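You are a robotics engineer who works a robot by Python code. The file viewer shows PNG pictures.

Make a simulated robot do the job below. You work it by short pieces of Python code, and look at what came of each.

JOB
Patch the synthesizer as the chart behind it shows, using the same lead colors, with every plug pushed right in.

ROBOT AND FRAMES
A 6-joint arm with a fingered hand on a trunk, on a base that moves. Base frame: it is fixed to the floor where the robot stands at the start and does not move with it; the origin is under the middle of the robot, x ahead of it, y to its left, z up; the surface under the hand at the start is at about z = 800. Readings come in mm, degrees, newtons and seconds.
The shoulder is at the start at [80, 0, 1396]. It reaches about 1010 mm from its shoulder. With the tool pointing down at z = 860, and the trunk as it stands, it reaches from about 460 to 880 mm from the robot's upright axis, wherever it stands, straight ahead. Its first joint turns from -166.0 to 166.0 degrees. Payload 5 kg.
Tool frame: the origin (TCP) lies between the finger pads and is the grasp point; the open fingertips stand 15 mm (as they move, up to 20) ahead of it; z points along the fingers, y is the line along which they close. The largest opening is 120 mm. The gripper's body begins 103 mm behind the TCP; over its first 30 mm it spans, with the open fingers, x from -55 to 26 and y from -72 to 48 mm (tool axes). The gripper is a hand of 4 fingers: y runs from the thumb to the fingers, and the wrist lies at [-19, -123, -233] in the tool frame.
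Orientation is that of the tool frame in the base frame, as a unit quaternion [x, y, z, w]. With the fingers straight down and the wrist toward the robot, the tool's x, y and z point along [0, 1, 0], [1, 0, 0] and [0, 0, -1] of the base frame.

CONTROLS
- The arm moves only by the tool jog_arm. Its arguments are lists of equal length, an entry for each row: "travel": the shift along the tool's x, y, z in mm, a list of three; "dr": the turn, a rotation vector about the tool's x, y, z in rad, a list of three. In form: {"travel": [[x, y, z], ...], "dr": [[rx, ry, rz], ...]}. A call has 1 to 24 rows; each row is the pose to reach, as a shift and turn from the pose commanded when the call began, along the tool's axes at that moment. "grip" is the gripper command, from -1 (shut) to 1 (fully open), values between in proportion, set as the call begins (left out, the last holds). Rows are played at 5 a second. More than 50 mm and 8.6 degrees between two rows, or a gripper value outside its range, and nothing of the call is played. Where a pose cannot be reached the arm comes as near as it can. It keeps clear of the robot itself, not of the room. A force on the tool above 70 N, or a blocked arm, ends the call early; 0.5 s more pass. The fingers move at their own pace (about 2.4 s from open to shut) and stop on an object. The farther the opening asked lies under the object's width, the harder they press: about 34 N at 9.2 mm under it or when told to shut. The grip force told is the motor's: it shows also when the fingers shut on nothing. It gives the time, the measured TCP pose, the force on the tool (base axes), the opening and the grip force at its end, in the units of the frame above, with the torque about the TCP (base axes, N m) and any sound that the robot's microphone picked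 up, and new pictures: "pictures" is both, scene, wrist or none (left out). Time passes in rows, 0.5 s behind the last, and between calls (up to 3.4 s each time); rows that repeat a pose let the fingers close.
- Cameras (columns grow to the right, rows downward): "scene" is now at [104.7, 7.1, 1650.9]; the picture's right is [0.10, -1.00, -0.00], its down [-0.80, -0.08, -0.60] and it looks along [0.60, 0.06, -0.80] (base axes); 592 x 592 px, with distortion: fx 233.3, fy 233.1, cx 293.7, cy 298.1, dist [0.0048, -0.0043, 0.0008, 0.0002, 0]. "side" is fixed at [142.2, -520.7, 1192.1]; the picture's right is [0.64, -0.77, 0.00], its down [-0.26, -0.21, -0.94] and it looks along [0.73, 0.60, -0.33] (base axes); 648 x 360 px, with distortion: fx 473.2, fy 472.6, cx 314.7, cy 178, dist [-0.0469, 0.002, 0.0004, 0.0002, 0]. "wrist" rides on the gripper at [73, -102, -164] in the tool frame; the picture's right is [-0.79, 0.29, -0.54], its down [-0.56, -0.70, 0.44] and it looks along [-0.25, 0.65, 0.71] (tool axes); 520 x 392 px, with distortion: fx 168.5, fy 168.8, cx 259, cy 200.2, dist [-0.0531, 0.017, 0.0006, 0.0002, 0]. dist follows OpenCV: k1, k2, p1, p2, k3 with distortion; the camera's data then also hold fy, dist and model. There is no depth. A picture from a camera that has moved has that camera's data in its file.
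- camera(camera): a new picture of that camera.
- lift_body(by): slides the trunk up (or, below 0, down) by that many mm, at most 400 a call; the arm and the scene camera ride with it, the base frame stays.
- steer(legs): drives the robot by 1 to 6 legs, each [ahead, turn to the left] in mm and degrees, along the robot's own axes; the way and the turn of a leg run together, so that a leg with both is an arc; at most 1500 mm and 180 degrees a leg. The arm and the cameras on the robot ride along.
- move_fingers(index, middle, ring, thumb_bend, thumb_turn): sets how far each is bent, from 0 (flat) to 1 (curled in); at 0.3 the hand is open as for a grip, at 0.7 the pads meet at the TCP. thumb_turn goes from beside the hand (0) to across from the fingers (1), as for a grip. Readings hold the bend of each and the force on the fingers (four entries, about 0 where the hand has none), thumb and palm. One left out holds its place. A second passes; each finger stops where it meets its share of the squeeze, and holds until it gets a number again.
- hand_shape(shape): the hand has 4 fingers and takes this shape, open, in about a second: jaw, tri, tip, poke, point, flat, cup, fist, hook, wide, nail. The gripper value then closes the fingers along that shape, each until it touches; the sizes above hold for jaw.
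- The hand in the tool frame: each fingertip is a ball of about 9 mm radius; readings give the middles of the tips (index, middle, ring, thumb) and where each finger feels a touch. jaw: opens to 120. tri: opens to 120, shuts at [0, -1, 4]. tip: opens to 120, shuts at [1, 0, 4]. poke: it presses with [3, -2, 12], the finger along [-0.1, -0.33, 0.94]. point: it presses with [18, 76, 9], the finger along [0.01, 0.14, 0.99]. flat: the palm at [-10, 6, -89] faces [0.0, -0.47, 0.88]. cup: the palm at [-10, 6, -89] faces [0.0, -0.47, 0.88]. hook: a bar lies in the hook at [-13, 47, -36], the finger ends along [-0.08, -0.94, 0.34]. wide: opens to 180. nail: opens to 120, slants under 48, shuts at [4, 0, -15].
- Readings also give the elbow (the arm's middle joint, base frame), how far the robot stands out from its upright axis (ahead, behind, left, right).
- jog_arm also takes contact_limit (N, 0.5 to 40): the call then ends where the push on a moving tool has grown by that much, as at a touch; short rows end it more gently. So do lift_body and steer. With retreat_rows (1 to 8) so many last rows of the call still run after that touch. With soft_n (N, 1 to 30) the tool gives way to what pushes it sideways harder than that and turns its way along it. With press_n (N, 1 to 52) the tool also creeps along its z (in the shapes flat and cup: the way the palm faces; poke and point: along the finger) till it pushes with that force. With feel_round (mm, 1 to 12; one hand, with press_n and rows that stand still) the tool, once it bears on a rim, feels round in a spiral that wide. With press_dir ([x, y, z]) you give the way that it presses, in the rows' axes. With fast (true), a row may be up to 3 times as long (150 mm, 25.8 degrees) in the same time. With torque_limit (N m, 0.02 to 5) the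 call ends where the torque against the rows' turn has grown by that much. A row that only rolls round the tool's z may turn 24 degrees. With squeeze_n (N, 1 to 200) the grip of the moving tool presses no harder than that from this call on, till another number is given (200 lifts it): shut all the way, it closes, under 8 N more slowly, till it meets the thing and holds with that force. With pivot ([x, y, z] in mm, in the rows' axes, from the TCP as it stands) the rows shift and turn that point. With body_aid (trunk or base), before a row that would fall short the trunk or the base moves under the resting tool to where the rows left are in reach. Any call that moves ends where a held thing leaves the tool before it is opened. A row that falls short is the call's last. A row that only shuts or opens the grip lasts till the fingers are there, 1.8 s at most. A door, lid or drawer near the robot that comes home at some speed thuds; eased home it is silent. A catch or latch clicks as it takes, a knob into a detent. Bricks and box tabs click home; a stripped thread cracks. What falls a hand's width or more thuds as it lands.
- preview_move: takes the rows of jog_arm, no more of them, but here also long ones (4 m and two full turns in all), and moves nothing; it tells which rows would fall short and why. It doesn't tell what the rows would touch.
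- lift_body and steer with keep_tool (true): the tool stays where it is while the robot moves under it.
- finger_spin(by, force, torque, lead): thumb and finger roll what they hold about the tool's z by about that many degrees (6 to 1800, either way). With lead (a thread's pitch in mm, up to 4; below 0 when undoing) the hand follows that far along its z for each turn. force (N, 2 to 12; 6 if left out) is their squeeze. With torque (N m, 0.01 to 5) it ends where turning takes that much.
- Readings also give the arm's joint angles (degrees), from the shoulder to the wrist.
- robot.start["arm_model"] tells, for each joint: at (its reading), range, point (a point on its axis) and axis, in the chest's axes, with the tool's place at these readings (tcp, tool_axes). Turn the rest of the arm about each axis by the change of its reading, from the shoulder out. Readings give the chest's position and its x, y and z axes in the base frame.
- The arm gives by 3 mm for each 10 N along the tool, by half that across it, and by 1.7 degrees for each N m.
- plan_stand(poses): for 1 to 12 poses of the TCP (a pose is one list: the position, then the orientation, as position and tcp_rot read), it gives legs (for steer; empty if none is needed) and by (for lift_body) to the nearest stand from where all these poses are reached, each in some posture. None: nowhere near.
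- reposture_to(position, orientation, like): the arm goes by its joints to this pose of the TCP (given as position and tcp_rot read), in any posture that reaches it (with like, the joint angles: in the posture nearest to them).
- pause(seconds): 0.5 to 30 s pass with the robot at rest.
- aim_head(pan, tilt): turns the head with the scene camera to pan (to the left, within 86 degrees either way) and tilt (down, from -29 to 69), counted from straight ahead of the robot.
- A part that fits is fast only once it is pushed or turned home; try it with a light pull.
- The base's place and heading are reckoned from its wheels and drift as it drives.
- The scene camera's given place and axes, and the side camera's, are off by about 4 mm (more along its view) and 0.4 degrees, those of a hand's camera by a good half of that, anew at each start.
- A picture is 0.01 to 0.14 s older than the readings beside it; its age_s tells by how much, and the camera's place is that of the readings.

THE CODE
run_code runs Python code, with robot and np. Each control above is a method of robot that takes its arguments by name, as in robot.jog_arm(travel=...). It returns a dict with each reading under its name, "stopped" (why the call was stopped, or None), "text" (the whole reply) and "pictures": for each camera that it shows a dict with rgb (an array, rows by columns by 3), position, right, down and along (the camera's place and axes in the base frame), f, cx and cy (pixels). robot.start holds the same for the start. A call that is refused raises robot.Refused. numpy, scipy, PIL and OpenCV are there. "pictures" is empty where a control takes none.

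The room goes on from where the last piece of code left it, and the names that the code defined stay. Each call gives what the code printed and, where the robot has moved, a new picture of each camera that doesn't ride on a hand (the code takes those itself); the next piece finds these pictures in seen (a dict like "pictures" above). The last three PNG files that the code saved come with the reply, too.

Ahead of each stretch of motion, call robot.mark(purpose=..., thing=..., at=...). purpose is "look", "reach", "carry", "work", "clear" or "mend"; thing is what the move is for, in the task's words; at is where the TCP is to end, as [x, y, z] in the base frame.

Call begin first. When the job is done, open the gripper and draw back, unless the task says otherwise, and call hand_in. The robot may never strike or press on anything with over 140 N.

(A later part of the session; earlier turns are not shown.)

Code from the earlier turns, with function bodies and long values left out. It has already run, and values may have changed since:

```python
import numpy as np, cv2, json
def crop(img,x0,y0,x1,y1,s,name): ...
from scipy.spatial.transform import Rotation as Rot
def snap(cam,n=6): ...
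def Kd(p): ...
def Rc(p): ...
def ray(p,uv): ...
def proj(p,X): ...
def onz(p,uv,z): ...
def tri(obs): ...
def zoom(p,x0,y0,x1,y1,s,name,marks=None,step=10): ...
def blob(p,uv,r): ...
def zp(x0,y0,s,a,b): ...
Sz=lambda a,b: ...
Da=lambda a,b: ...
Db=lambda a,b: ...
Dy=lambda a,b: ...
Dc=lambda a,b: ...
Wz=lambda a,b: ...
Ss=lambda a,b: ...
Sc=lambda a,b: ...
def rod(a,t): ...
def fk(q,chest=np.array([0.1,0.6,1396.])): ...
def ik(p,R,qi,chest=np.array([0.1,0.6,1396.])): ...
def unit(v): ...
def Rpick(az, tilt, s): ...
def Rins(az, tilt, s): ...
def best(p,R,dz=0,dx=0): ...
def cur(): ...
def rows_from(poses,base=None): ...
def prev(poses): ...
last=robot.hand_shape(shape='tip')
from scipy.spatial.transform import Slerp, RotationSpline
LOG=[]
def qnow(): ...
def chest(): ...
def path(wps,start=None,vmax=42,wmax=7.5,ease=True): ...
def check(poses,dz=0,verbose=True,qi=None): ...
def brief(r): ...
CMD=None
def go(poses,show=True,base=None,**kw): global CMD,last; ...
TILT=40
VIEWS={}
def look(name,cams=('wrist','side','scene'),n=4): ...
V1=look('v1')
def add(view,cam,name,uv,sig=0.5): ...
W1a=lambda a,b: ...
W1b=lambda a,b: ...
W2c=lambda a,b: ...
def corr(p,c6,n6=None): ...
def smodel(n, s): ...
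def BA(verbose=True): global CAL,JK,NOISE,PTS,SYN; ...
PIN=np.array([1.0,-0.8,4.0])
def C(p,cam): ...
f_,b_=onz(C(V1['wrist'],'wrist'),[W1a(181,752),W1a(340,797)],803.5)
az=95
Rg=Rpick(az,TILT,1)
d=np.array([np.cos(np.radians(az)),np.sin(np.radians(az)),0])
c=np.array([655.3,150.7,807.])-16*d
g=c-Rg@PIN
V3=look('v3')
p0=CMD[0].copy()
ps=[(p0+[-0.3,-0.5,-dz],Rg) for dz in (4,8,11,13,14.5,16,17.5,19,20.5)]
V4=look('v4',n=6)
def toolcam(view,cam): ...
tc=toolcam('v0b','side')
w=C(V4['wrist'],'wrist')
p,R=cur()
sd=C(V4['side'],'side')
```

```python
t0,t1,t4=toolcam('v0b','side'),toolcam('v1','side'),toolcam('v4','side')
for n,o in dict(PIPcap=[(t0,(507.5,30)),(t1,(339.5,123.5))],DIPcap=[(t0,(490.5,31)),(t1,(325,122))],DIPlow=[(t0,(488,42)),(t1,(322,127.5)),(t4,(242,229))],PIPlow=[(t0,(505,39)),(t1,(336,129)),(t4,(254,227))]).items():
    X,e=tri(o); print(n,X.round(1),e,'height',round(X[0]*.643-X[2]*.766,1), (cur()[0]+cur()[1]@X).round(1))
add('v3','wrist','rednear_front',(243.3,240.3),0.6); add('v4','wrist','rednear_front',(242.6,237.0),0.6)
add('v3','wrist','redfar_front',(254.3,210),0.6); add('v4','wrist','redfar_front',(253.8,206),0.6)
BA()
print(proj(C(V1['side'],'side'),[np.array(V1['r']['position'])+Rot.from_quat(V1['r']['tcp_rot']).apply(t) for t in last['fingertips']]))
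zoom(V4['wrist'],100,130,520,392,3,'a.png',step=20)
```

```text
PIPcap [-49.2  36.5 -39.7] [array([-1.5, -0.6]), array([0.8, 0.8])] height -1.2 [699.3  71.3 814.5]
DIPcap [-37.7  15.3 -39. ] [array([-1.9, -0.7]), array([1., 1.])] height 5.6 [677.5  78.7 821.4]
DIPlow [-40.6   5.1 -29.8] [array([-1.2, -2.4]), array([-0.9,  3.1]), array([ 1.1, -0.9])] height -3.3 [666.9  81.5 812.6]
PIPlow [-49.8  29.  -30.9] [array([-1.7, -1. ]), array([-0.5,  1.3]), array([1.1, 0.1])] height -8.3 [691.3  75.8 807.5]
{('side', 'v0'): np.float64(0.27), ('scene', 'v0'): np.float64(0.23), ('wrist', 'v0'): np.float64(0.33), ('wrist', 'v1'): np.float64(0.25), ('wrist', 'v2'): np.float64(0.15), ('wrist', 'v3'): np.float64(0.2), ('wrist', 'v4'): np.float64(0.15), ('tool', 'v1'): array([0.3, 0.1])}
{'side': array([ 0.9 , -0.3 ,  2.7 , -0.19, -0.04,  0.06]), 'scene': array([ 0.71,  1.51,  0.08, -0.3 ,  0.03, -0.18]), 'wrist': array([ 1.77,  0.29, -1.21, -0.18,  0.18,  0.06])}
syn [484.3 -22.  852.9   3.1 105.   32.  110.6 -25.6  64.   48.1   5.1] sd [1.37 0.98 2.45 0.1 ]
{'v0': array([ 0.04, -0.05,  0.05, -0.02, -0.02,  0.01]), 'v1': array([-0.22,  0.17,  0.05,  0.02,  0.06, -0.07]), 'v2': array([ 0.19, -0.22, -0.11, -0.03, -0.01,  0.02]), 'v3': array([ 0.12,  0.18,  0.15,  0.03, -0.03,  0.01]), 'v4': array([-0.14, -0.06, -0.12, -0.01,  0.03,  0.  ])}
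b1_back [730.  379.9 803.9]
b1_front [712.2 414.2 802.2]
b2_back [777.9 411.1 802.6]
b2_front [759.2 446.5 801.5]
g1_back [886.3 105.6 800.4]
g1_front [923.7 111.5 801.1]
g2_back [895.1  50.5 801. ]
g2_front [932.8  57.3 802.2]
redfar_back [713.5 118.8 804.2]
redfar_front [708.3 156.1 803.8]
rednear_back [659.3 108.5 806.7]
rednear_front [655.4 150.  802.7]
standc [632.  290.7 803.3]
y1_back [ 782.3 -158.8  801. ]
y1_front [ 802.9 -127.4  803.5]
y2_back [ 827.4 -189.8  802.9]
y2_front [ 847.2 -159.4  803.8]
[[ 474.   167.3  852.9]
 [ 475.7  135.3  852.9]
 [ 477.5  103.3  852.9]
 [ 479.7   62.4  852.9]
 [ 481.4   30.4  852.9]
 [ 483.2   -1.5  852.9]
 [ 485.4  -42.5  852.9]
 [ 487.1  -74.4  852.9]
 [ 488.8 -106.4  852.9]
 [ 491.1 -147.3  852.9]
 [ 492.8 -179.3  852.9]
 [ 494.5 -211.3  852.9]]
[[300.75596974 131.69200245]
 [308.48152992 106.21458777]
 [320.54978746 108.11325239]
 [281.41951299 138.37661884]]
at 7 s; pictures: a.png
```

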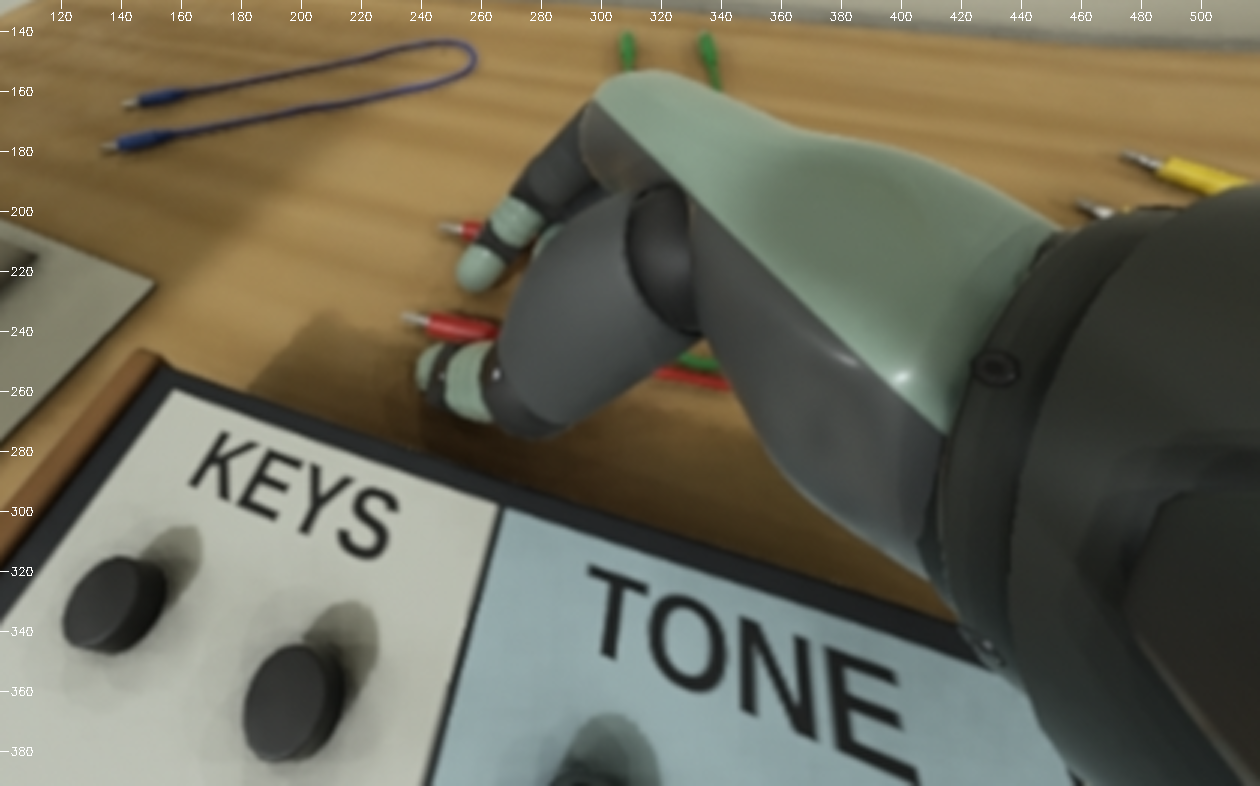

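```python
TILT=33
for j,azs in [(3,(-110,-90,-70)),(0,(-90,-70,-50)),(1,(0,15,30)),(5,(-110,-90)),(6,(-110,-90)),(8,(-110,-90)),(9,(-110,-90)),(10,(-110,-90))]:
    for a in azs: print(j+1,a,*best(JK[j]+[0,0,20],Rins(a,90-TILT,1)))
Rg=Rpick(95,TILT,1)
c=np.array([655.4,150.0,807.])-16.5*d
p0,R0=cur(); z0=(p0+R0@PIN)[2]
sl=Slerp([0,1],Rot.from_matrix([R0,Rg]))
ps=[]
for f,dz in [(.5,0),(1,0.5),(1,2),(1,3.5),(1,5),(1,6.5),(1,8),(1,9.5),(1,11)]:
    R=sl(f).as_matrix(); ps.append((np.r_[c[:2],z0-dz]-R@PIN,R))
print(z0)
r=go(ps,contact_limit=4)
```

```text
4 -110 [ -39.    9.   90.  -66. -109.   20.] 0.0 [ 160.   65. 1000.]
4 -90 [-42.  -1. 102. -65. -95.  11.] 0.0 [102.  20. 988.]
4 -70 [-41. -12. 113. -60. -77.   2.] 0.0 [ 44. -31. 990.]
1 -90 [ -52.    9.   90.  -66. -103.   17.] 0.0 [ 142.   82. 1000.]
1 -70 [-54.  -2. 103. -63. -88.   8.] 0.0 [ 96.  22. 988.]
1 -50 [-52. -12. 113. -57. -69.  -3.] 0.0 [ 50. -38. 990.]
2 0 [  -3.  -24.  122.   47.  -50. -122.] 0.0 [ -51.   -6. 1009.]
2 15 [   7.  -18.  118.   59.  -72. -138.] 0.0 [-10.  12. 997.]
2 30 [  12.  -11.  112.   64.  -90. -146.] 0.0 [ 44.   9. 989.]
6 -110 [ -31.    4.   96.  -66. -103.   16.] 0.0 [139.  37. 993.]
6 -90 [-33.  -6. 108. -63. -87.   7.] 0.0 [ 75.  -3. 987.]
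7 -110 [-26.   2.  99. -65. -98.  13.] 0.0 [127.  23. 990.]
7 -90 [-27.  -9. 110. -61. -81.   4.] 0.0 [ 58. -10. 988.]
9 -110 [-17.  -1. 102. -64. -90.   9.] 0.0 [110.  10. 988.]
9 -90 [-15. -12. 113. -58. -72.  -1.] 0.0 [ 37. -11. 990.]
10 -110 [-11.  -2. 103. -62. -85.   6.] 0.0 [104.   5. 988.]
10 -90 [ -7. -13. 113. -55. -65.  -6.] 0.0 [ 30.  -6. 990.]
11 -110 [ -6.  -2. 104. -61. -81.   4.] 0.0 [101.   3. 988.]
11 -90 [ -1. -13. 113. -52. -60. -10.] 0.0 [ 29.  -0. 990.]
813.5880623538488
clock: 8.6
position: [657.2, 130.4, 815.6]
tcp_rot: [0.646, 0.708, 0.192, -0.209]
force: [-0.3, 0.9, 1.6]
wrist_torque: [0.03, 0.07, -0.01]
opening: 30.2
gripper_force: 0.1
shape: tip
bend: [0.6, 0.93, 0.95, 0.61, 1.0]
finger forces: [0.0, 0.0, 0.1, 0.0, 1.5, 0.0]
fingertips: [[1.1, 22.2, 3.9], [-11.4, -3.9, -54.8], [-33.2, -7.5, -65.7], [-0.4, -24.4, 4.3]]
touch: [-, -, -, [-6.1, -26.5, 15.2]]
joint angles: [2.8, 12.6, 0.0, 82.9, 35.6, -62.0, -4.3]
elbow: [206.1, -5.7, 1006.6]
joints allow a turn about the tool's z of: [140.0, -70.0]
trunk travel left (down, up): [-675.0, 165.0]
robot x, y, heading: [2.1, 0.3, 0.1]
stands out: [715.0, 296.0, 338.0, 338.0]
chest position: [-0.3, 0.7, 1395.3]
chest axes: [[1.0, 0.0, 0.0002], [0.0, 1.0, 0.0001], [-0.0002, -0.0001, 1.0]]
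head pan, tilt: [5.6, 53.1]
stopped in row 5: the force on the tool changed by as much as was asked; the commanded pose now lies on the row's line, as far along as the tool got
at 9 s; pictures: scene, side
```

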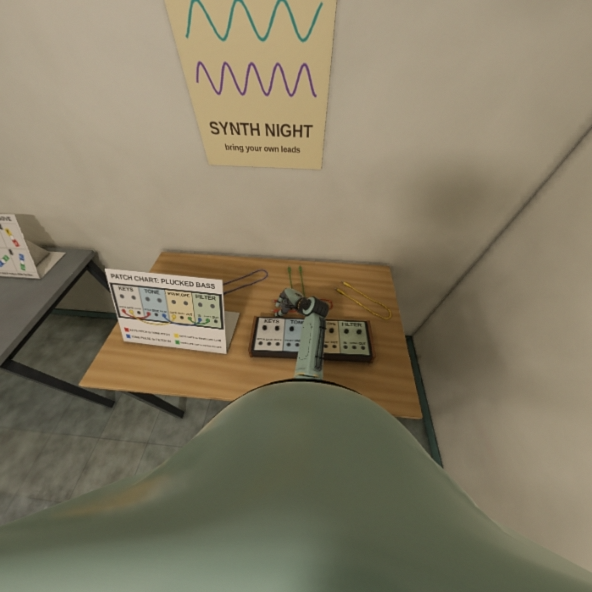

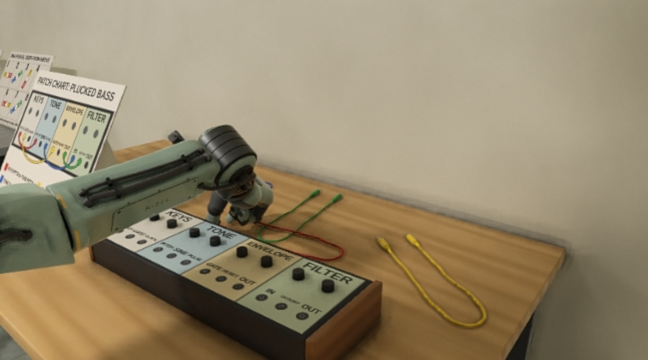

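```python
def down_tool(): return (cur()[1].T@np.array([0,0,-1.])).tolist()
def hold(n,**kw):
    global last,CMD
    last=robot.jog_arm(travel=[[0,0,0]]*n,dr=[[0,0,0]]*n,**kw); LOG.append(last)
    if 'press_n' in kw or last['stopped']: CMD=None
    return last
def txt(r=None):
    r=r or last
    skip=('elbow','joints allow','trunk travel','robot x','stands out','chest','head pan','shape')
    print('\n'.join(l for l in r['text'].split('\n') if not l.startswith(skip)))
hold(5,grip=-1,squeeze_n=15,press_n=2.5,press_dir=down_tool()); txt()
V5=look('v5',cams=('wrist','side'))
zoom(V5['wrist'],215,195,315,285,10,'a.png')
```

```text
clock: 10.8
position: [657.6, 130.8, 817.4]
tcp_rot: [0.646, 0.709, 0.194, -0.207]
force: [0.0, -0.6, 4.1]
mean force: [-0.59, -0.17, 3.69]
wrist_torque: [-0.01, 0.01, 0.01]
opening: 0.0
gripper_force: 4.7
bend: [0.69, 0.96, 0.98, 0.7, 1.0]
finger forces: [4.2, 0.0, 0.0, 0.0, 4.2, 0.0]
fingertips: [[3.0, 5.0, 4.9], [-10.9, -3.7, -61.0], [-33.0, -6.6, -70.2], [0.6, -8.3, 2.8]]
touch: [[-1.1, 0.2, 8.9], -, -, [-1.8, -3.4, 8.4]]
joint angles: [2.8, 12.5, 0.0, 83.2, 35.6, -62.0, -4.2]
at 11 s; pictures: scene, side, a.png
```

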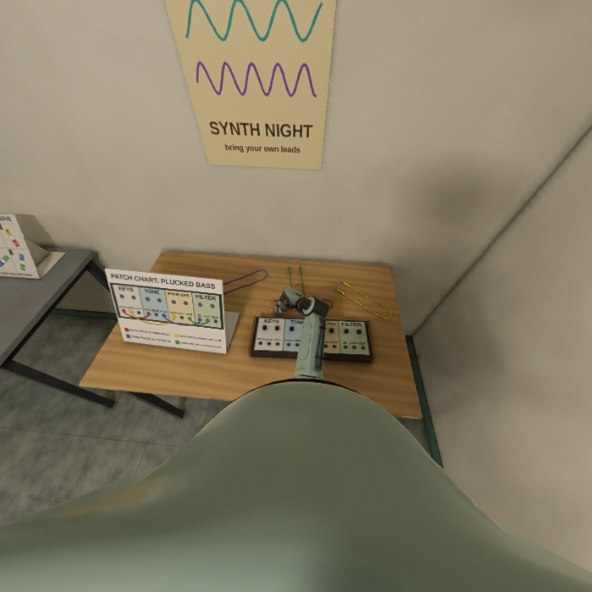

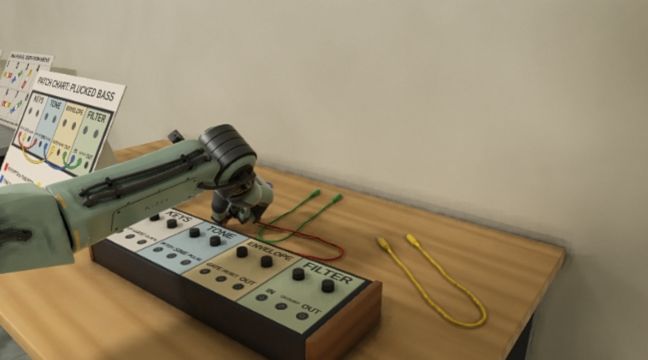

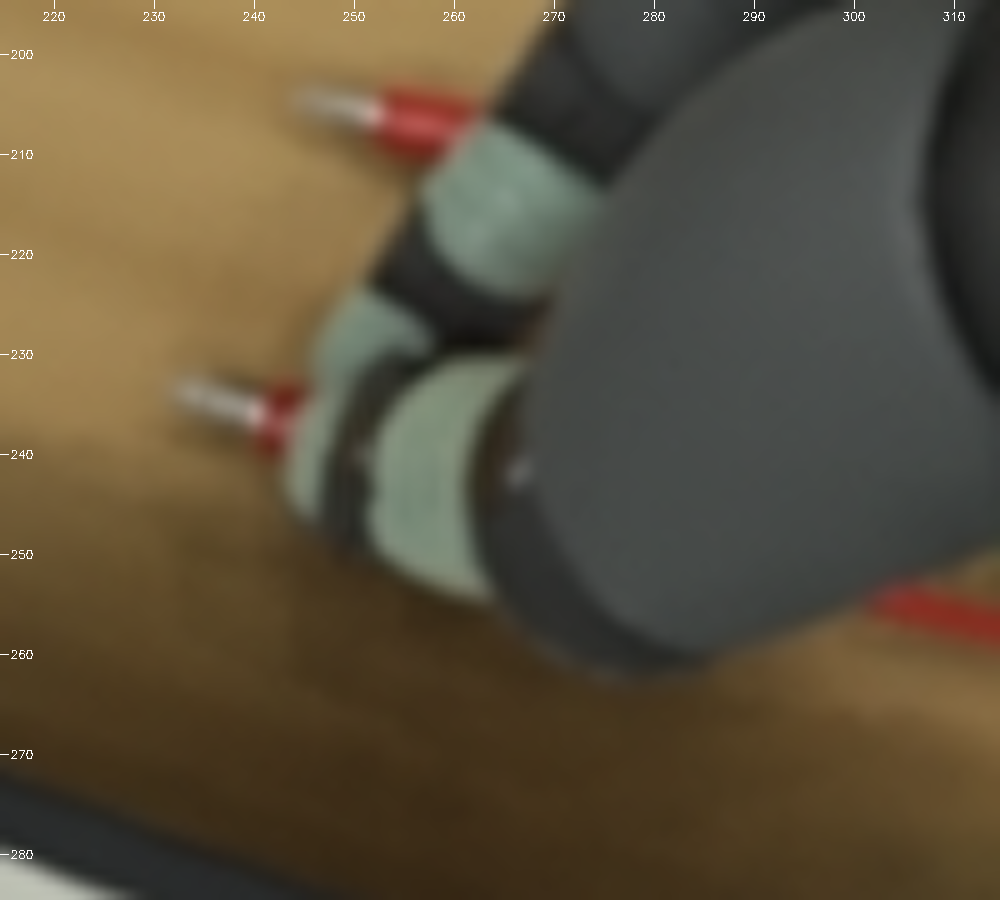

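```python
robot.mark(purpose='mend',thing='red lead plug',at=[657,134,880])
TILT=15; Rg=Rpick(95,TILT,1)
p0,R0=cur()
go(path([(p0+[0,0,20],R0),(np.array([657,134,882.]),Rg)],vmax=25),show=False)
last=robot.hand_shape(shape='nail'); txt()
robot.mark(purpose='reach',thing='red lead plug',at=[657,134,800])
hold(1,grip=22/60-1); txt()
V6=look('v6',cams=('wrist','side'))
zoom(V6['wrist'],205,150,345,290,7,'a.png')
zoom(V6['side'],185,130,295,230,10,'b.png')
```

```text
clock: 13.2
position: [656.5, 134.1, 881.6]
tcp_rot: [0.671, 0.73, 0.089, -0.098]
force: [0.7, 0.3, -0.1]
wrist_torque: [-0.01, 0.02, 0.0]
opening: 110.1
gripper_force: 0.0
bend: [0.32, 0.93, 0.95, 0.34, 0.98]
finger forces: [0.0, 0.0, 0.0, 0.1, 0.1, 0.1]
fingertips: [[0.0, 62.2, 5.1], [-10.6, -3.7, -55.7], [-33.0, -8.1, -65.8], [0.2, -66.0, 3.6]]
joint angles: [-5.5, 13.7, 0.0, 98.3, 12.0, -74.4, 6.5]
clock: 15.8
position: [656.4, 134.1, 881.5]
tcp_rot: [0.671, 0.73, 0.089, -0.098]
force: [0.3, -0.3, -0.6]
mean force: [-0.1, -0.04, 0.22]
wrist_torque: [0.01, 0.0, 0.0]
opening: 20.6
gripper_force: 0.0
bend: [0.73, 0.94, 0.96, 0.48, 1.0]
finger forces: [0.0, 0.0, 0.0, 0.0, 0.1, 0.1]
fingertips: [[4.0, 18.0, -14.7], [-11.5, -5.5, -56.9], [-33.0, -8.1, -65.8], [3.0, -20.3, -16.5]]
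joint angles: [-5.5, 13.7, 0.0, 98.3, 12.0, -74.4, 6.5]
at 16 s; pictures: scene, side, a.png, b.png
```

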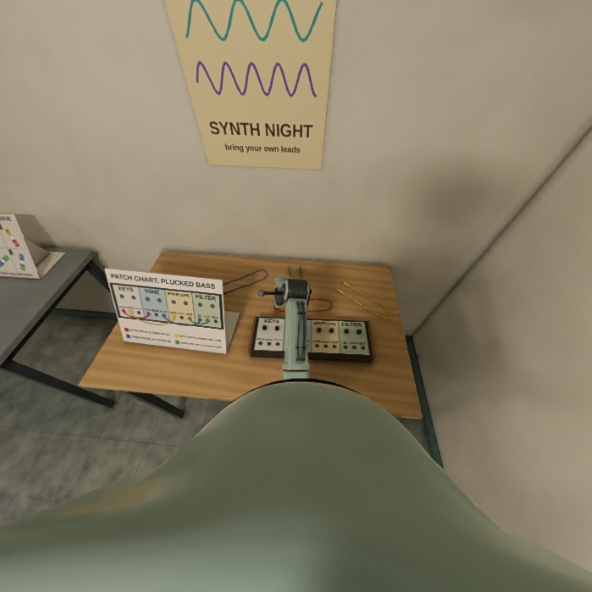

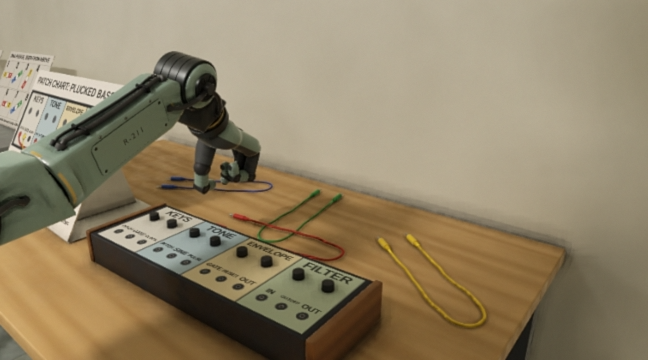

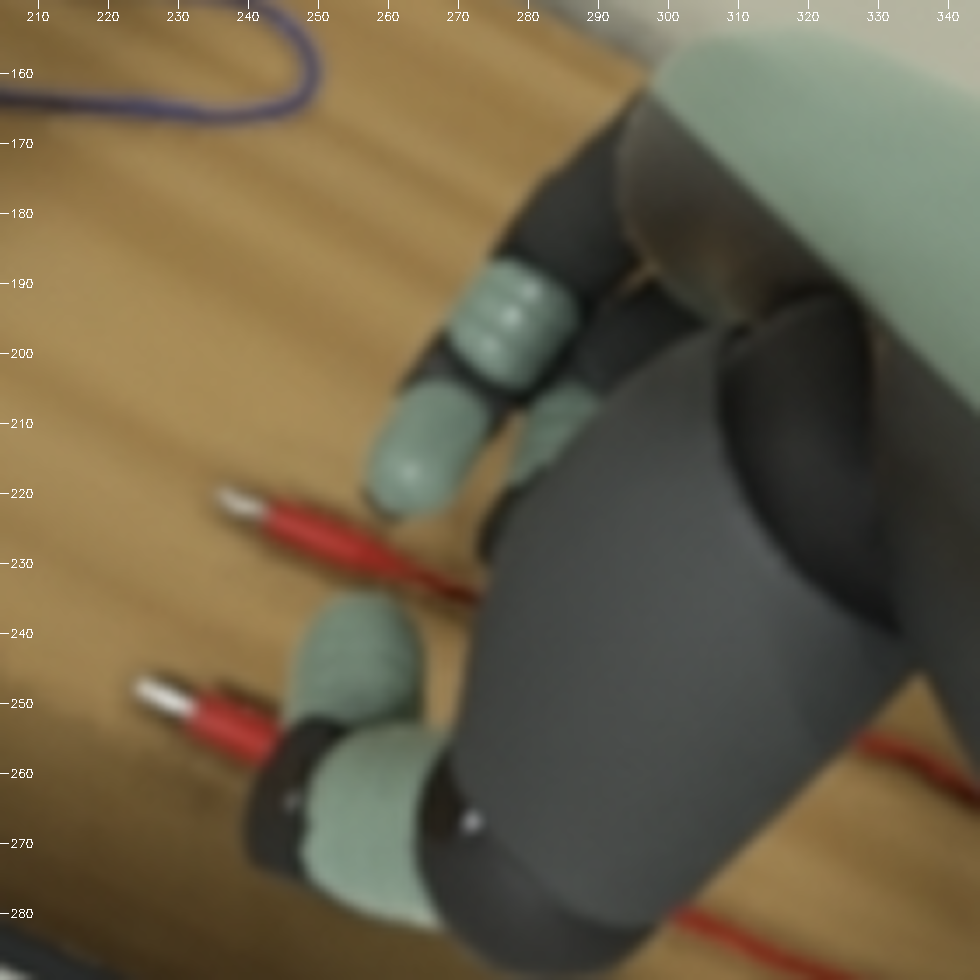

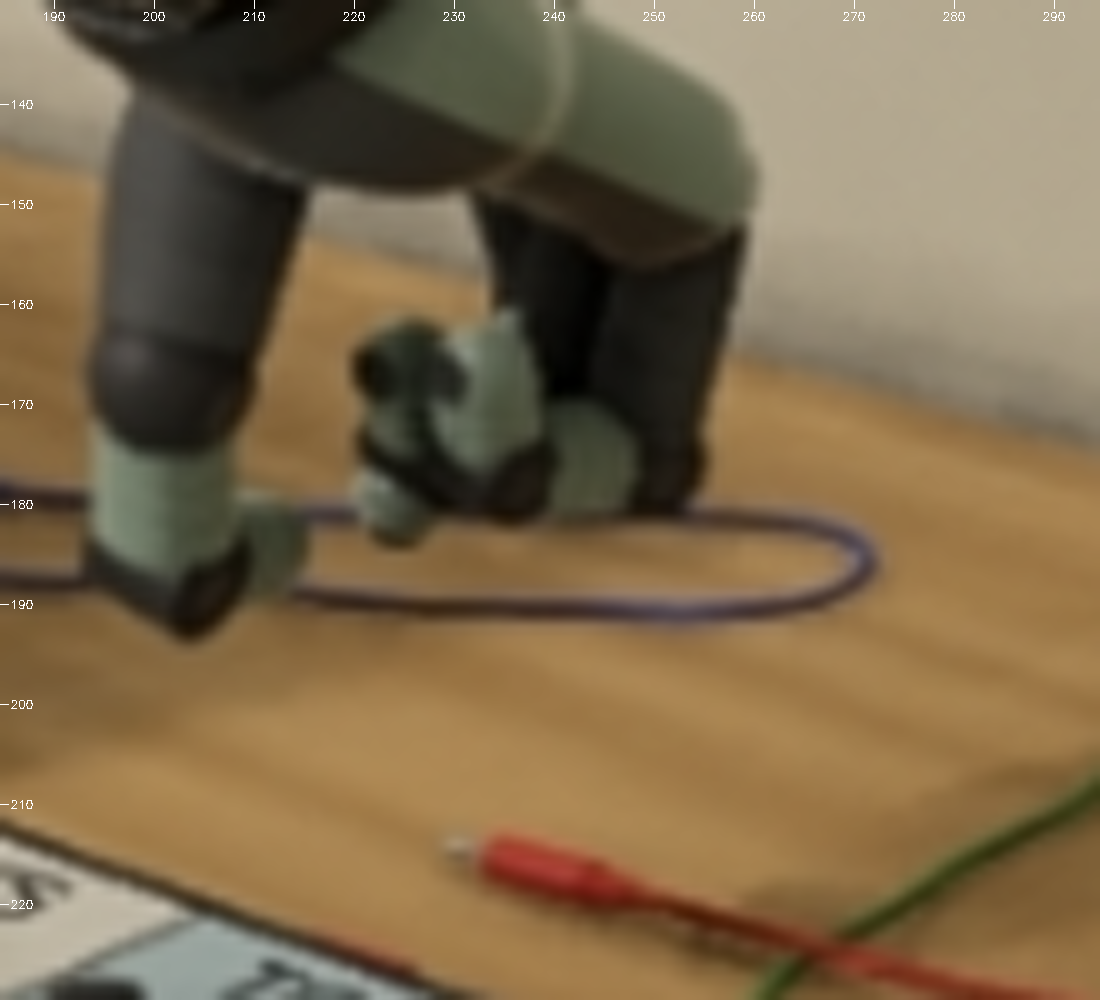

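```python
ts,tw=toolcam('v6','side'),toolcam('v6','wrist')
for n,o in dict(MCP=[(ts,(202,167)),(tw,(279,273))],IP=[(ts,(201.3,185.5)),(tw,(251,265))],ttip=[(ts,(210,184)),(tw,(256,243))],itip=[(ts,(224,179.5)),(tw,(263,217))]).items():
    X,e=tri(o); print(n,X.round(1),e)
print(proj(ts,last['fingertips']),proj(tw,last['fingertips']))
w=C(V6['wrist'],'wrist')
print(onz(w,[zp(205,150,7,193,712),zp(205,150,7,135,682),zp(205,150,7,267,513),zp(205,150,7,217,492),zp(205,150,7,372,556),zp(205,150,7,412,572)],805.5).round(1))
print(proj(w,[PTS['rednear_front'],PTS['redfar_front']]),zp(205,150,7,193,712),zp(205,150,7,267,513))
zoom(V6['wrist'],0,0,520,392,2,'a.png',step=40)
```

```text
MCP [ -4.  -52.8 -60.7] [array([-1.3,  0.9]), array([ 2.7, -2.3])]
IP [  0.9 -42.6 -18.9] [array([-0.6,  0.3]), array([ 1. , -0.8])]
ttip [  2.1 -18.4 -14.1] [array([ 0.1, -0.1]), array([-0.1,  0.1])]
itip [  3.1  18.5 -11.1] [array([ 0.1, -0.1]), array([-0.2,  0.2])]
[[223.843141   177.62132949]
 [223.55595237 164.53088042]
 [231.93798686 165.62842184]
 [209.08063194 182.89504896]] [[263.82273052 215.96393335]
 [294.79415845 226.87724286]
 [317.34813343 237.62647942]
 [255.85234687 243.67888686]]
[[653.9 147.9 805.5]
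 [653.6 162.2 805.5]
 [707.6 155.  805.5]
 [705.9 168.4 805.5]
 [711.3 126.7 805.5]
 [712.8 115.9 805.5]]
[[231.03073344 250.43223154]
 [242.11726253 222.71782027]] [232.14285714 251.28571429] [242.71428571 222.85714286]
at 16 s; pictures: a.png
```

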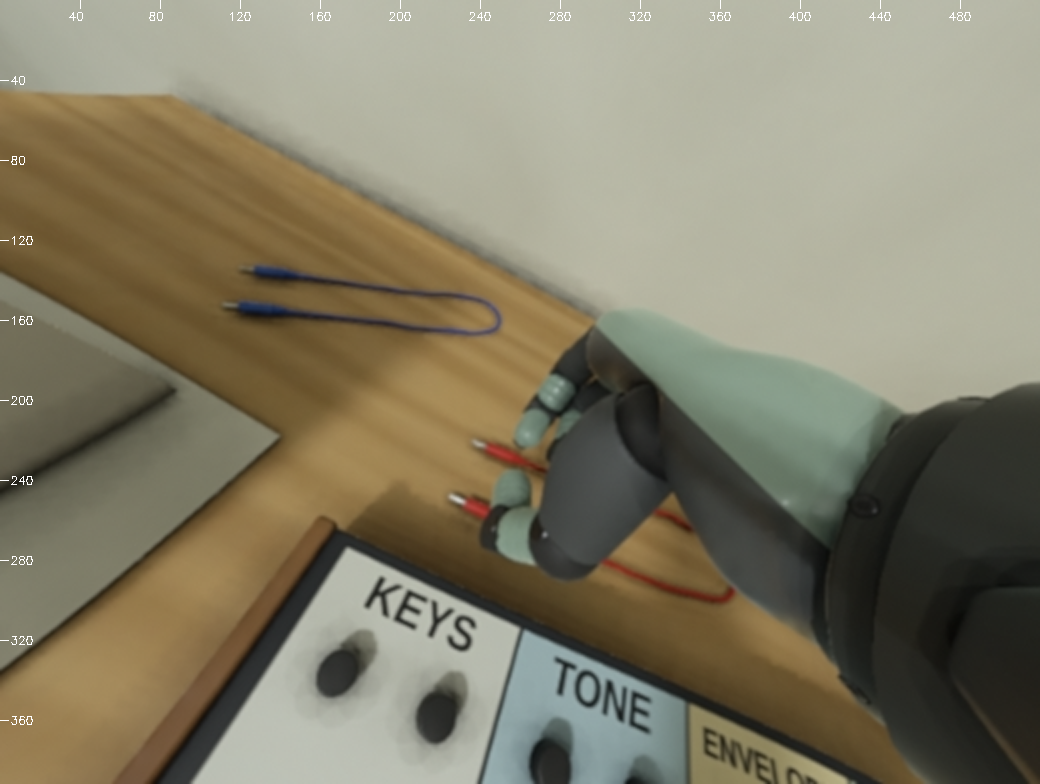

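```python
PIN=np.array([3.5,-1.0,-14.5])
for j,azs in [(3,(-110,-90,-70)),(0,(-90,-70,-50)),(1,(-90,-70,15,30,45,60)),(5,(-110,-90)),(6,(-110,-90)),(8,(-110,-90)),(9,(-110,-90)),(10,(-110,-90))]:
    for a in azs:
        R=Rins(a,75,1); p=JK[j]+[0,0,18]-R@PIN
        q,e,el=best(p,R); print(j+1,a,q,e,el,'wrist',(p+R@[-19,-123,-233]).round(0),'cam',(p+R@[73,-102,-164]).round(0))
```

```text
4 -110 [ -40.   12.   74.  -76. -111.   17.] 0.0 [ 176.   81. 1007.] wrist [435. 297. 949.] cam [440. 250. 842.]
4 -90 [-44.   1.  89. -78. -96.  11.] 0.0 [113.  32. 990.] wrist [358. 268. 949.] cam [379. 225. 842.]
4 -70 [-45. -11. 101. -78. -77.   6.] 0.0 [ 53. -26. 989.] wrist [295. 214. 949.] cam [329. 180. 842.]
1 -90 [ -54.   12.   75.  -77. -105.   16.] 0.0 [ 153.  100. 1006.] wrist [352. 372. 949.] cam [373. 330. 842.]
1 -70 [-57.   0.  90. -78. -89.   9.] 0.0 [102.  35. 989.] wrist [289. 318. 949.] cam [324. 285. 842.]
1 -50 [-55. -11. 101. -77. -68.   4.] 0.0 [ 56. -34. 989.] wrist [249. 246. 949.] cam [292. 227. 842.]
2 -90 [ -51.    8.   80.  -77. -102.   14.] 0.0 [141.  77. 999.] wrist [354. 341. 949.] cam [375. 298. 842.]
2 -70 [-54.  -3.  93. -78. -86.   8.] 0.0 [ 89.  13. 987.] wrist [291. 286. 949.] cam [325. 253. 842.]
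2 15 [   9.  -20.  108.   78.  -62. -167.] 0.0 [ -25.   17. 1001.] wrist [309. -36. 949.] cam [345.  -4. 842.]
2 30 [  15.  -13.  102.   78.  -83. -170.] 0.0 [ 31.  14. 990.] wrist [359. -73. 949.] cam [386. -33. 842.]
2 45 [  16.   -4.   94. -102.   99.    7.] 0.0 [ 90.  -2. 987.] wrist [417. -96. 949.] cam [432. -51. 842.]
2 60 [  15.    5.   84. -103.  112.    3.] 0.0 [151. -18. 994.] wrist [ 479. -103.  949.] cam [482. -56. 842.]
6 -110 [ -33.    7.   81.  -77. -104.   14.] 0.0 [154.  49. 997.] wrist [439. 233. 949.] cam [444. 186. 842.]
6 -90 [-36.  -4.  95. -78. -88.   9.] 0.0 [ 85.   5. 987.] wrist [361. 204. 949.] cam [382. 161. 842.]
7 -110 [ -28.    4.   85.  -78. -100.   12.] 0.0 [141.  33. 993.] wrist [441. 192. 949.] cam [446. 145. 842.]
7 -90 [-30.  -7.  97. -78. -82.   7.] 0.0 [ 68.  -6. 987.] wrist [363. 163. 949.] cam [384. 120. 842.]
9 -110 [-19.   1.  89. -78. -91.  10.] 0.0 [124.  16. 990.] wrist [444. 128. 949.] cam [449.  81. 842.]
9 -90 [-19. -11. 100. -77. -71.   5.] 0.0 [ 45. -11. 989.] wrist [367.  99. 949.] cam [388.  56. 842.]
10 -110 [-13.  -0.  90. -78. -85.   8.] 0.0 [116.   9. 989.] wrist [447.  87. 949.] cam [452.  40. 842.]
10 -90 [-11. -12. 102. -77. -64.   3.] 0.0 [ 36.  -8. 990.] wrist [369.  58. 949.] cam [390.  15. 842.]
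11 -110 [ -8.  -1.  91. -78. -81.   7.] 0.0 [112.   5. 988.] wrist [448.  55. 949.] cam [453.   8. 842.]
11 -90 [ -5. -12. 102. -76. -58.   2.] 0.0 [ 32.  -3. 990.] wrist [371.  26. 949.] cam [392. -17. 842.]
at 16 s; pictures: none, as the robot has not moved
```

```python
for nm,uv,xt in [('PIP',(280,188),9),('DIP',(269,206),6),('MCP',(302,175),15)]:
    v=ray(tw,uv)[0]; print(nm,(tw['position']+v*(xt-tw['position'][0])/v[0]).round(1))
TILT=17; az=93; Rg=Rpick(az,TILT,1); d=np.array([np.cos(np.radians(az)),np.sin(np.radians(az)),0])
c=np.array([654.2,148.5,809.])-18.5*d+[3,0,0]
g=c-Rg@PIN; print(g)
go(path([(g+[1,0,30],Rg)],start=CMD,vmax=25),show=False)
go([(g+[0,0,dz],Rg) for dz in (24,18,13,9,6,4,2.5,1,-.5,-2,-3.5,-5)],contact_limit=3.5,show=False)
V7=look('v7',cams=('wrist','side'))
zoom(V7['wrist'],215,185,315,285,10,'a.png')
zoom(V7['side'],185,170,295,250,10,'b.png')
```

```text
PIP [  9.   43.4 -43.2]
DIP [  6.   27.7 -23.8]
MCP [ 15.   22.2 -88.3]
[659.12014414 130.96878974 794.11028007]
clock: 19.8
position: [659.1, 130.4, 795.1]
tcp_rot: [0.681, 0.717, 0.097, -0.108]
force: [1.9, 0.3, 0.6]
wrist_torque: [-0.07, 0.12, 0.03]
opening: 22.5
gripper_force: 0.0
shape: nail
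bend: [0.72, 0.93, 0.95, 0.48, 1.0]
finger forces: [0.1, 0.0, 0.1, 0.0, 3.1, 0.1]
fingertips: [[4.2, 20.6, -14.3], [-11.9, -4.1, -54.9], [-33.0, -8.1, -65.8], [3.3, -21.0, -16.1]]
touch: [-, -, -, [-3.0, -66.7, -64.1]]
joint angles: [-4.8, 11.9, 0.0, 85.8, 14.0, -60.3, 4.6]
elbow: [199.9, 11.0, 1003.4]
joints allow a turn about the tool's z of: [130.0, -90.0]
trunk travel left (down, up): [-675.0, 165.0]
robot x, y, heading: [2.1, 0.3, 0.1]
stands out: [731.0, 296.0, 338.0, 338.0]
chest position: [-0.1, 0.8, 1395.3]
chest axes: [[1.0, 0.0001, 0.0001], [-0.0001, 1.0, 0.0], [-0.0001, 0.0, 1.0]]
head pan, tilt: [5.6, 53.1]
stopped in row 11: the force on the tool changed by as much as was asked; the commanded pose now lies on the row's line, as far along as the tool got
at 20 s; pictures: scene, side, a.png, b.png
```

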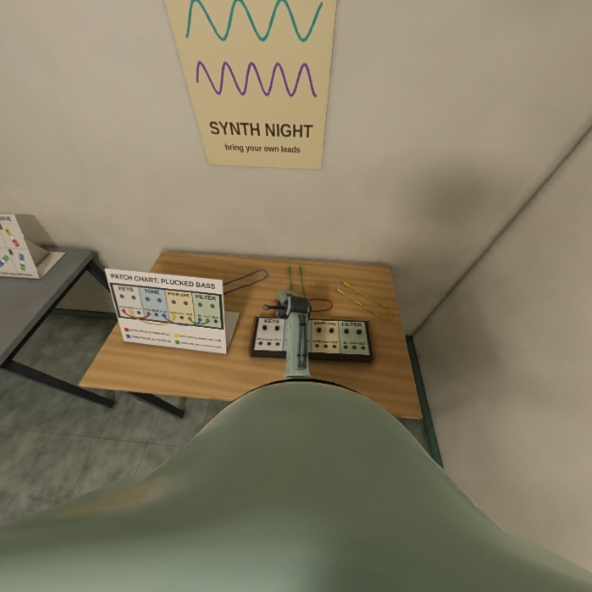

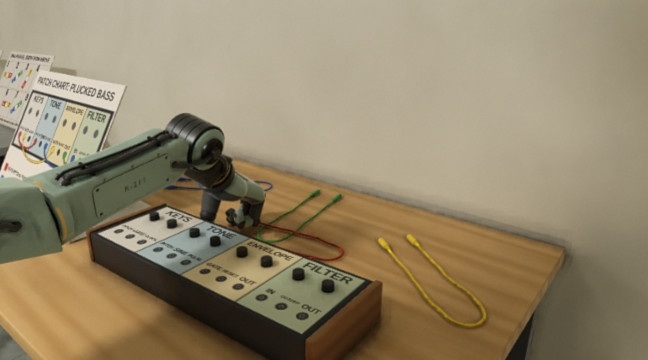

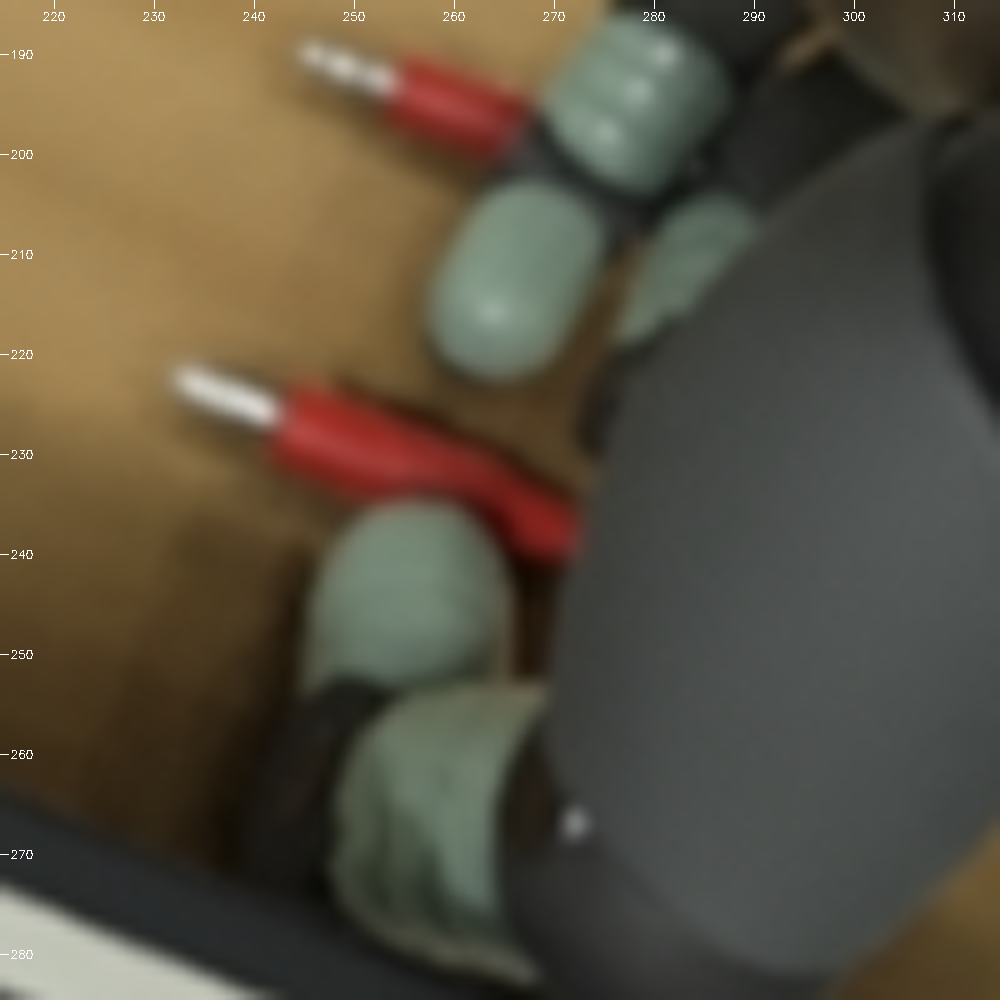

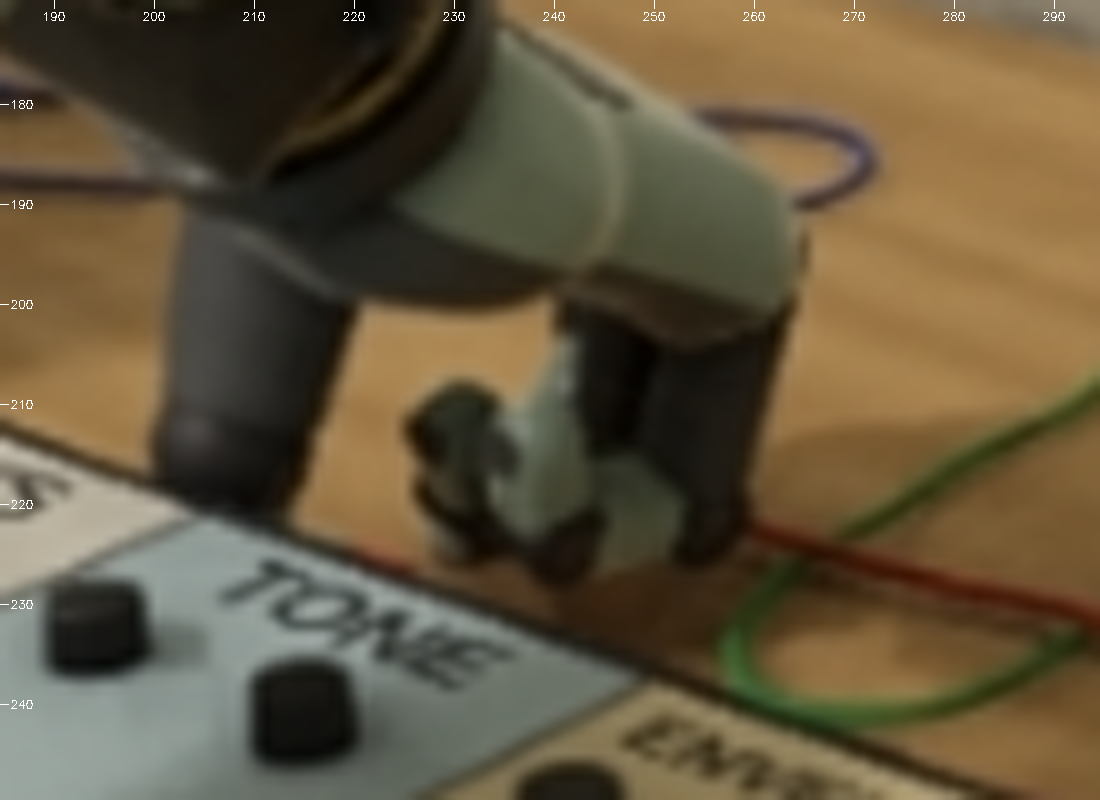

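```python
p0,R0=cur()
go([(p0+[1.5,0,-.5],R0),(p0+[1.5,0,-1.5],R0)],show=False,press_n=3,press_dir=down_tool()); txt()
hold(5,grip=-1,squeeze_n=12,press_n=3,press_dir=down_tool()); txt()
V8=look('v8',cams=('wrist',))
zoom(V8['wrist'],215,185,315,285,10,'a.png')
```

```text
clock: 20.7
position: [659.8, 129.9, 793.8]
tcp_rot: [0.681, 0.717, 0.098, -0.108]
force: [-0.6, 0.4, 4.0]
wrist_torque: [-0.01, 0.05, 0.0]
opening: 23.0
gripper_force: 0.2
bend: [0.72, 0.93, 0.95, 0.48, 1.0]
finger forces: [0.1, 0.0, 0.0, 0.1, 4.8, 0.0]
fingertips: [[4.2, 20.6, -14.3], [-11.9, -4.1, -54.9], [-33.0, -8.1, -65.8], [3.1, -22.5, -17.4]]
touch: [-, -, -, [-1.6, -13.8, -6.8]]
joint angles: [-4.8, 12.1, 0.0, 85.4, 14.1, -60.1, 4.6]
clock: 22.5
position: [659.9, 129.8, 793.3]
tcp_rot: [0.681, 0.717, 0.098, -0.108]
force: [-1.0, -1.1, 3.4]
mean force: [-0.5, -0.09, 2.83]
wrist_torque: [-0.01, 0.01, 0.0]
opening: 3.4
gripper_force: 5.3
bend: [0.75, 0.96, 0.98, 0.48, 1.0]
finger forces: [4.0, 0.0, 0.1, 0.0, 5.9, 0.1]
fingertips: [[5.1, 8.2, -14.9], [-11.1, -4.7, -61.3], [-33.5, -7.9, -69.5], [2.9, -15.3, -17.3]]
touch: [[4.1, 1.0, -12.2], -, -, [0.5, -7.9, -11.1]]
joint angles: [-4.8, 12.0, 0.0, 85.4, 14.1, -60.0, 4.6]
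at 23 s; pictures: scene, side, a.png
```

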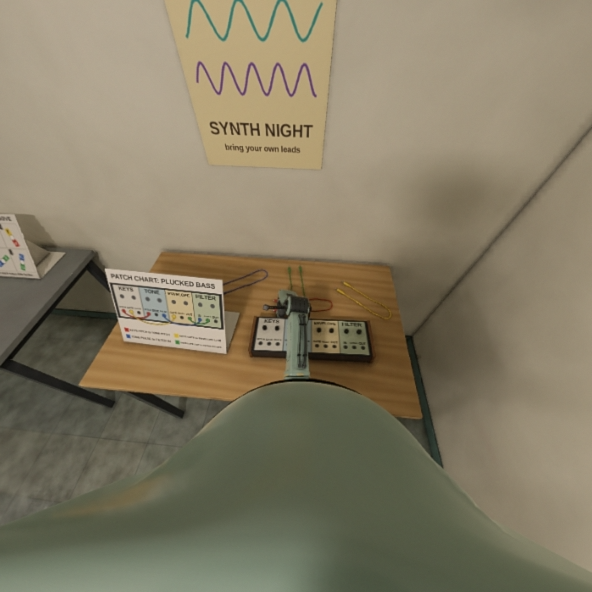

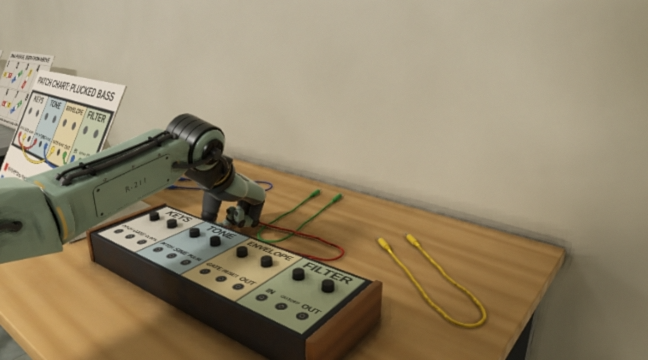

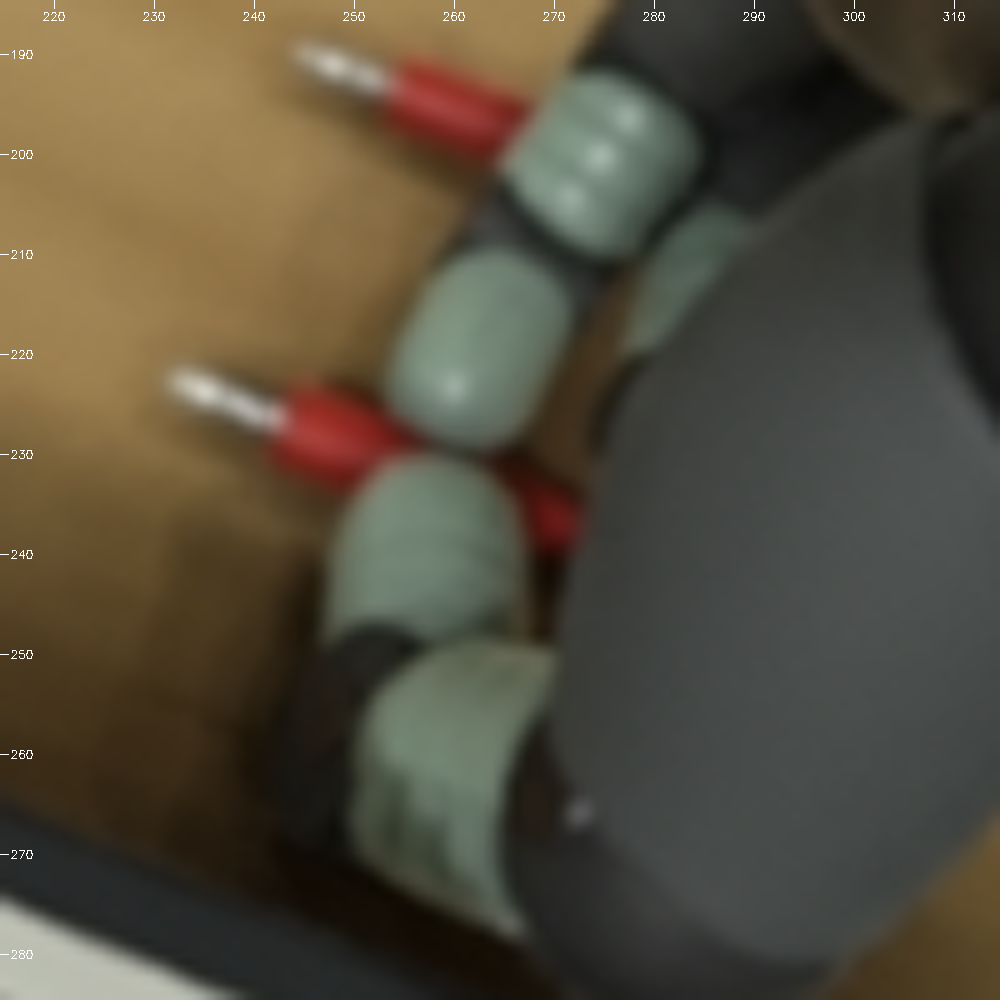

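```python
robot.mark(purpose='carry',thing='red lead plug',at=[480,62,885])
p0,R0=cur()
go([(p0+[dx,0,dz],R0) for dx,dz in ((.5,4),(1.5,12),(3,20),(4,30),(5,45),(5,60),(5,72))],show=False); txt()
V9=look('v9',cams=('wrist','side'))
zoom(V9['wrist'],215,185,315,285,10,'a.png')
zoom(V9['side'],175,150,295,240,9,'b.png')
```

```text
clock: 24.3
position: [665.5, 130.8, 864.6]
tcp_rot: [0.682, 0.717, 0.099, -0.107]
force: [0.0, 0.0, -1.2]
wrist_torque: [0.0, -0.01, -0.02]
opening: 2.1
gripper_force: 5.6
bend: [0.75, 1.0, 1.0, 0.48, 1.0]
finger forces: [4.9, 0.0, 0.0, 0.1, 4.5, 0.0]
fingertips: [[5.7, 8.2, -13.9], [-11.2, -3.3, -67.2], [-33.4, -6.0, -76.5], [3.0, -13.0, -17.5]]
touch: [[2.7, 2.2, -10.6], -, -, [3.2, -7.0, -12.3]]
joint angles: [-4.8, 13.8, 0.0, 95.0, 12.8, -71.0, 7.5]
at 24 s; pictures: scene, side, a.png, b.png
```

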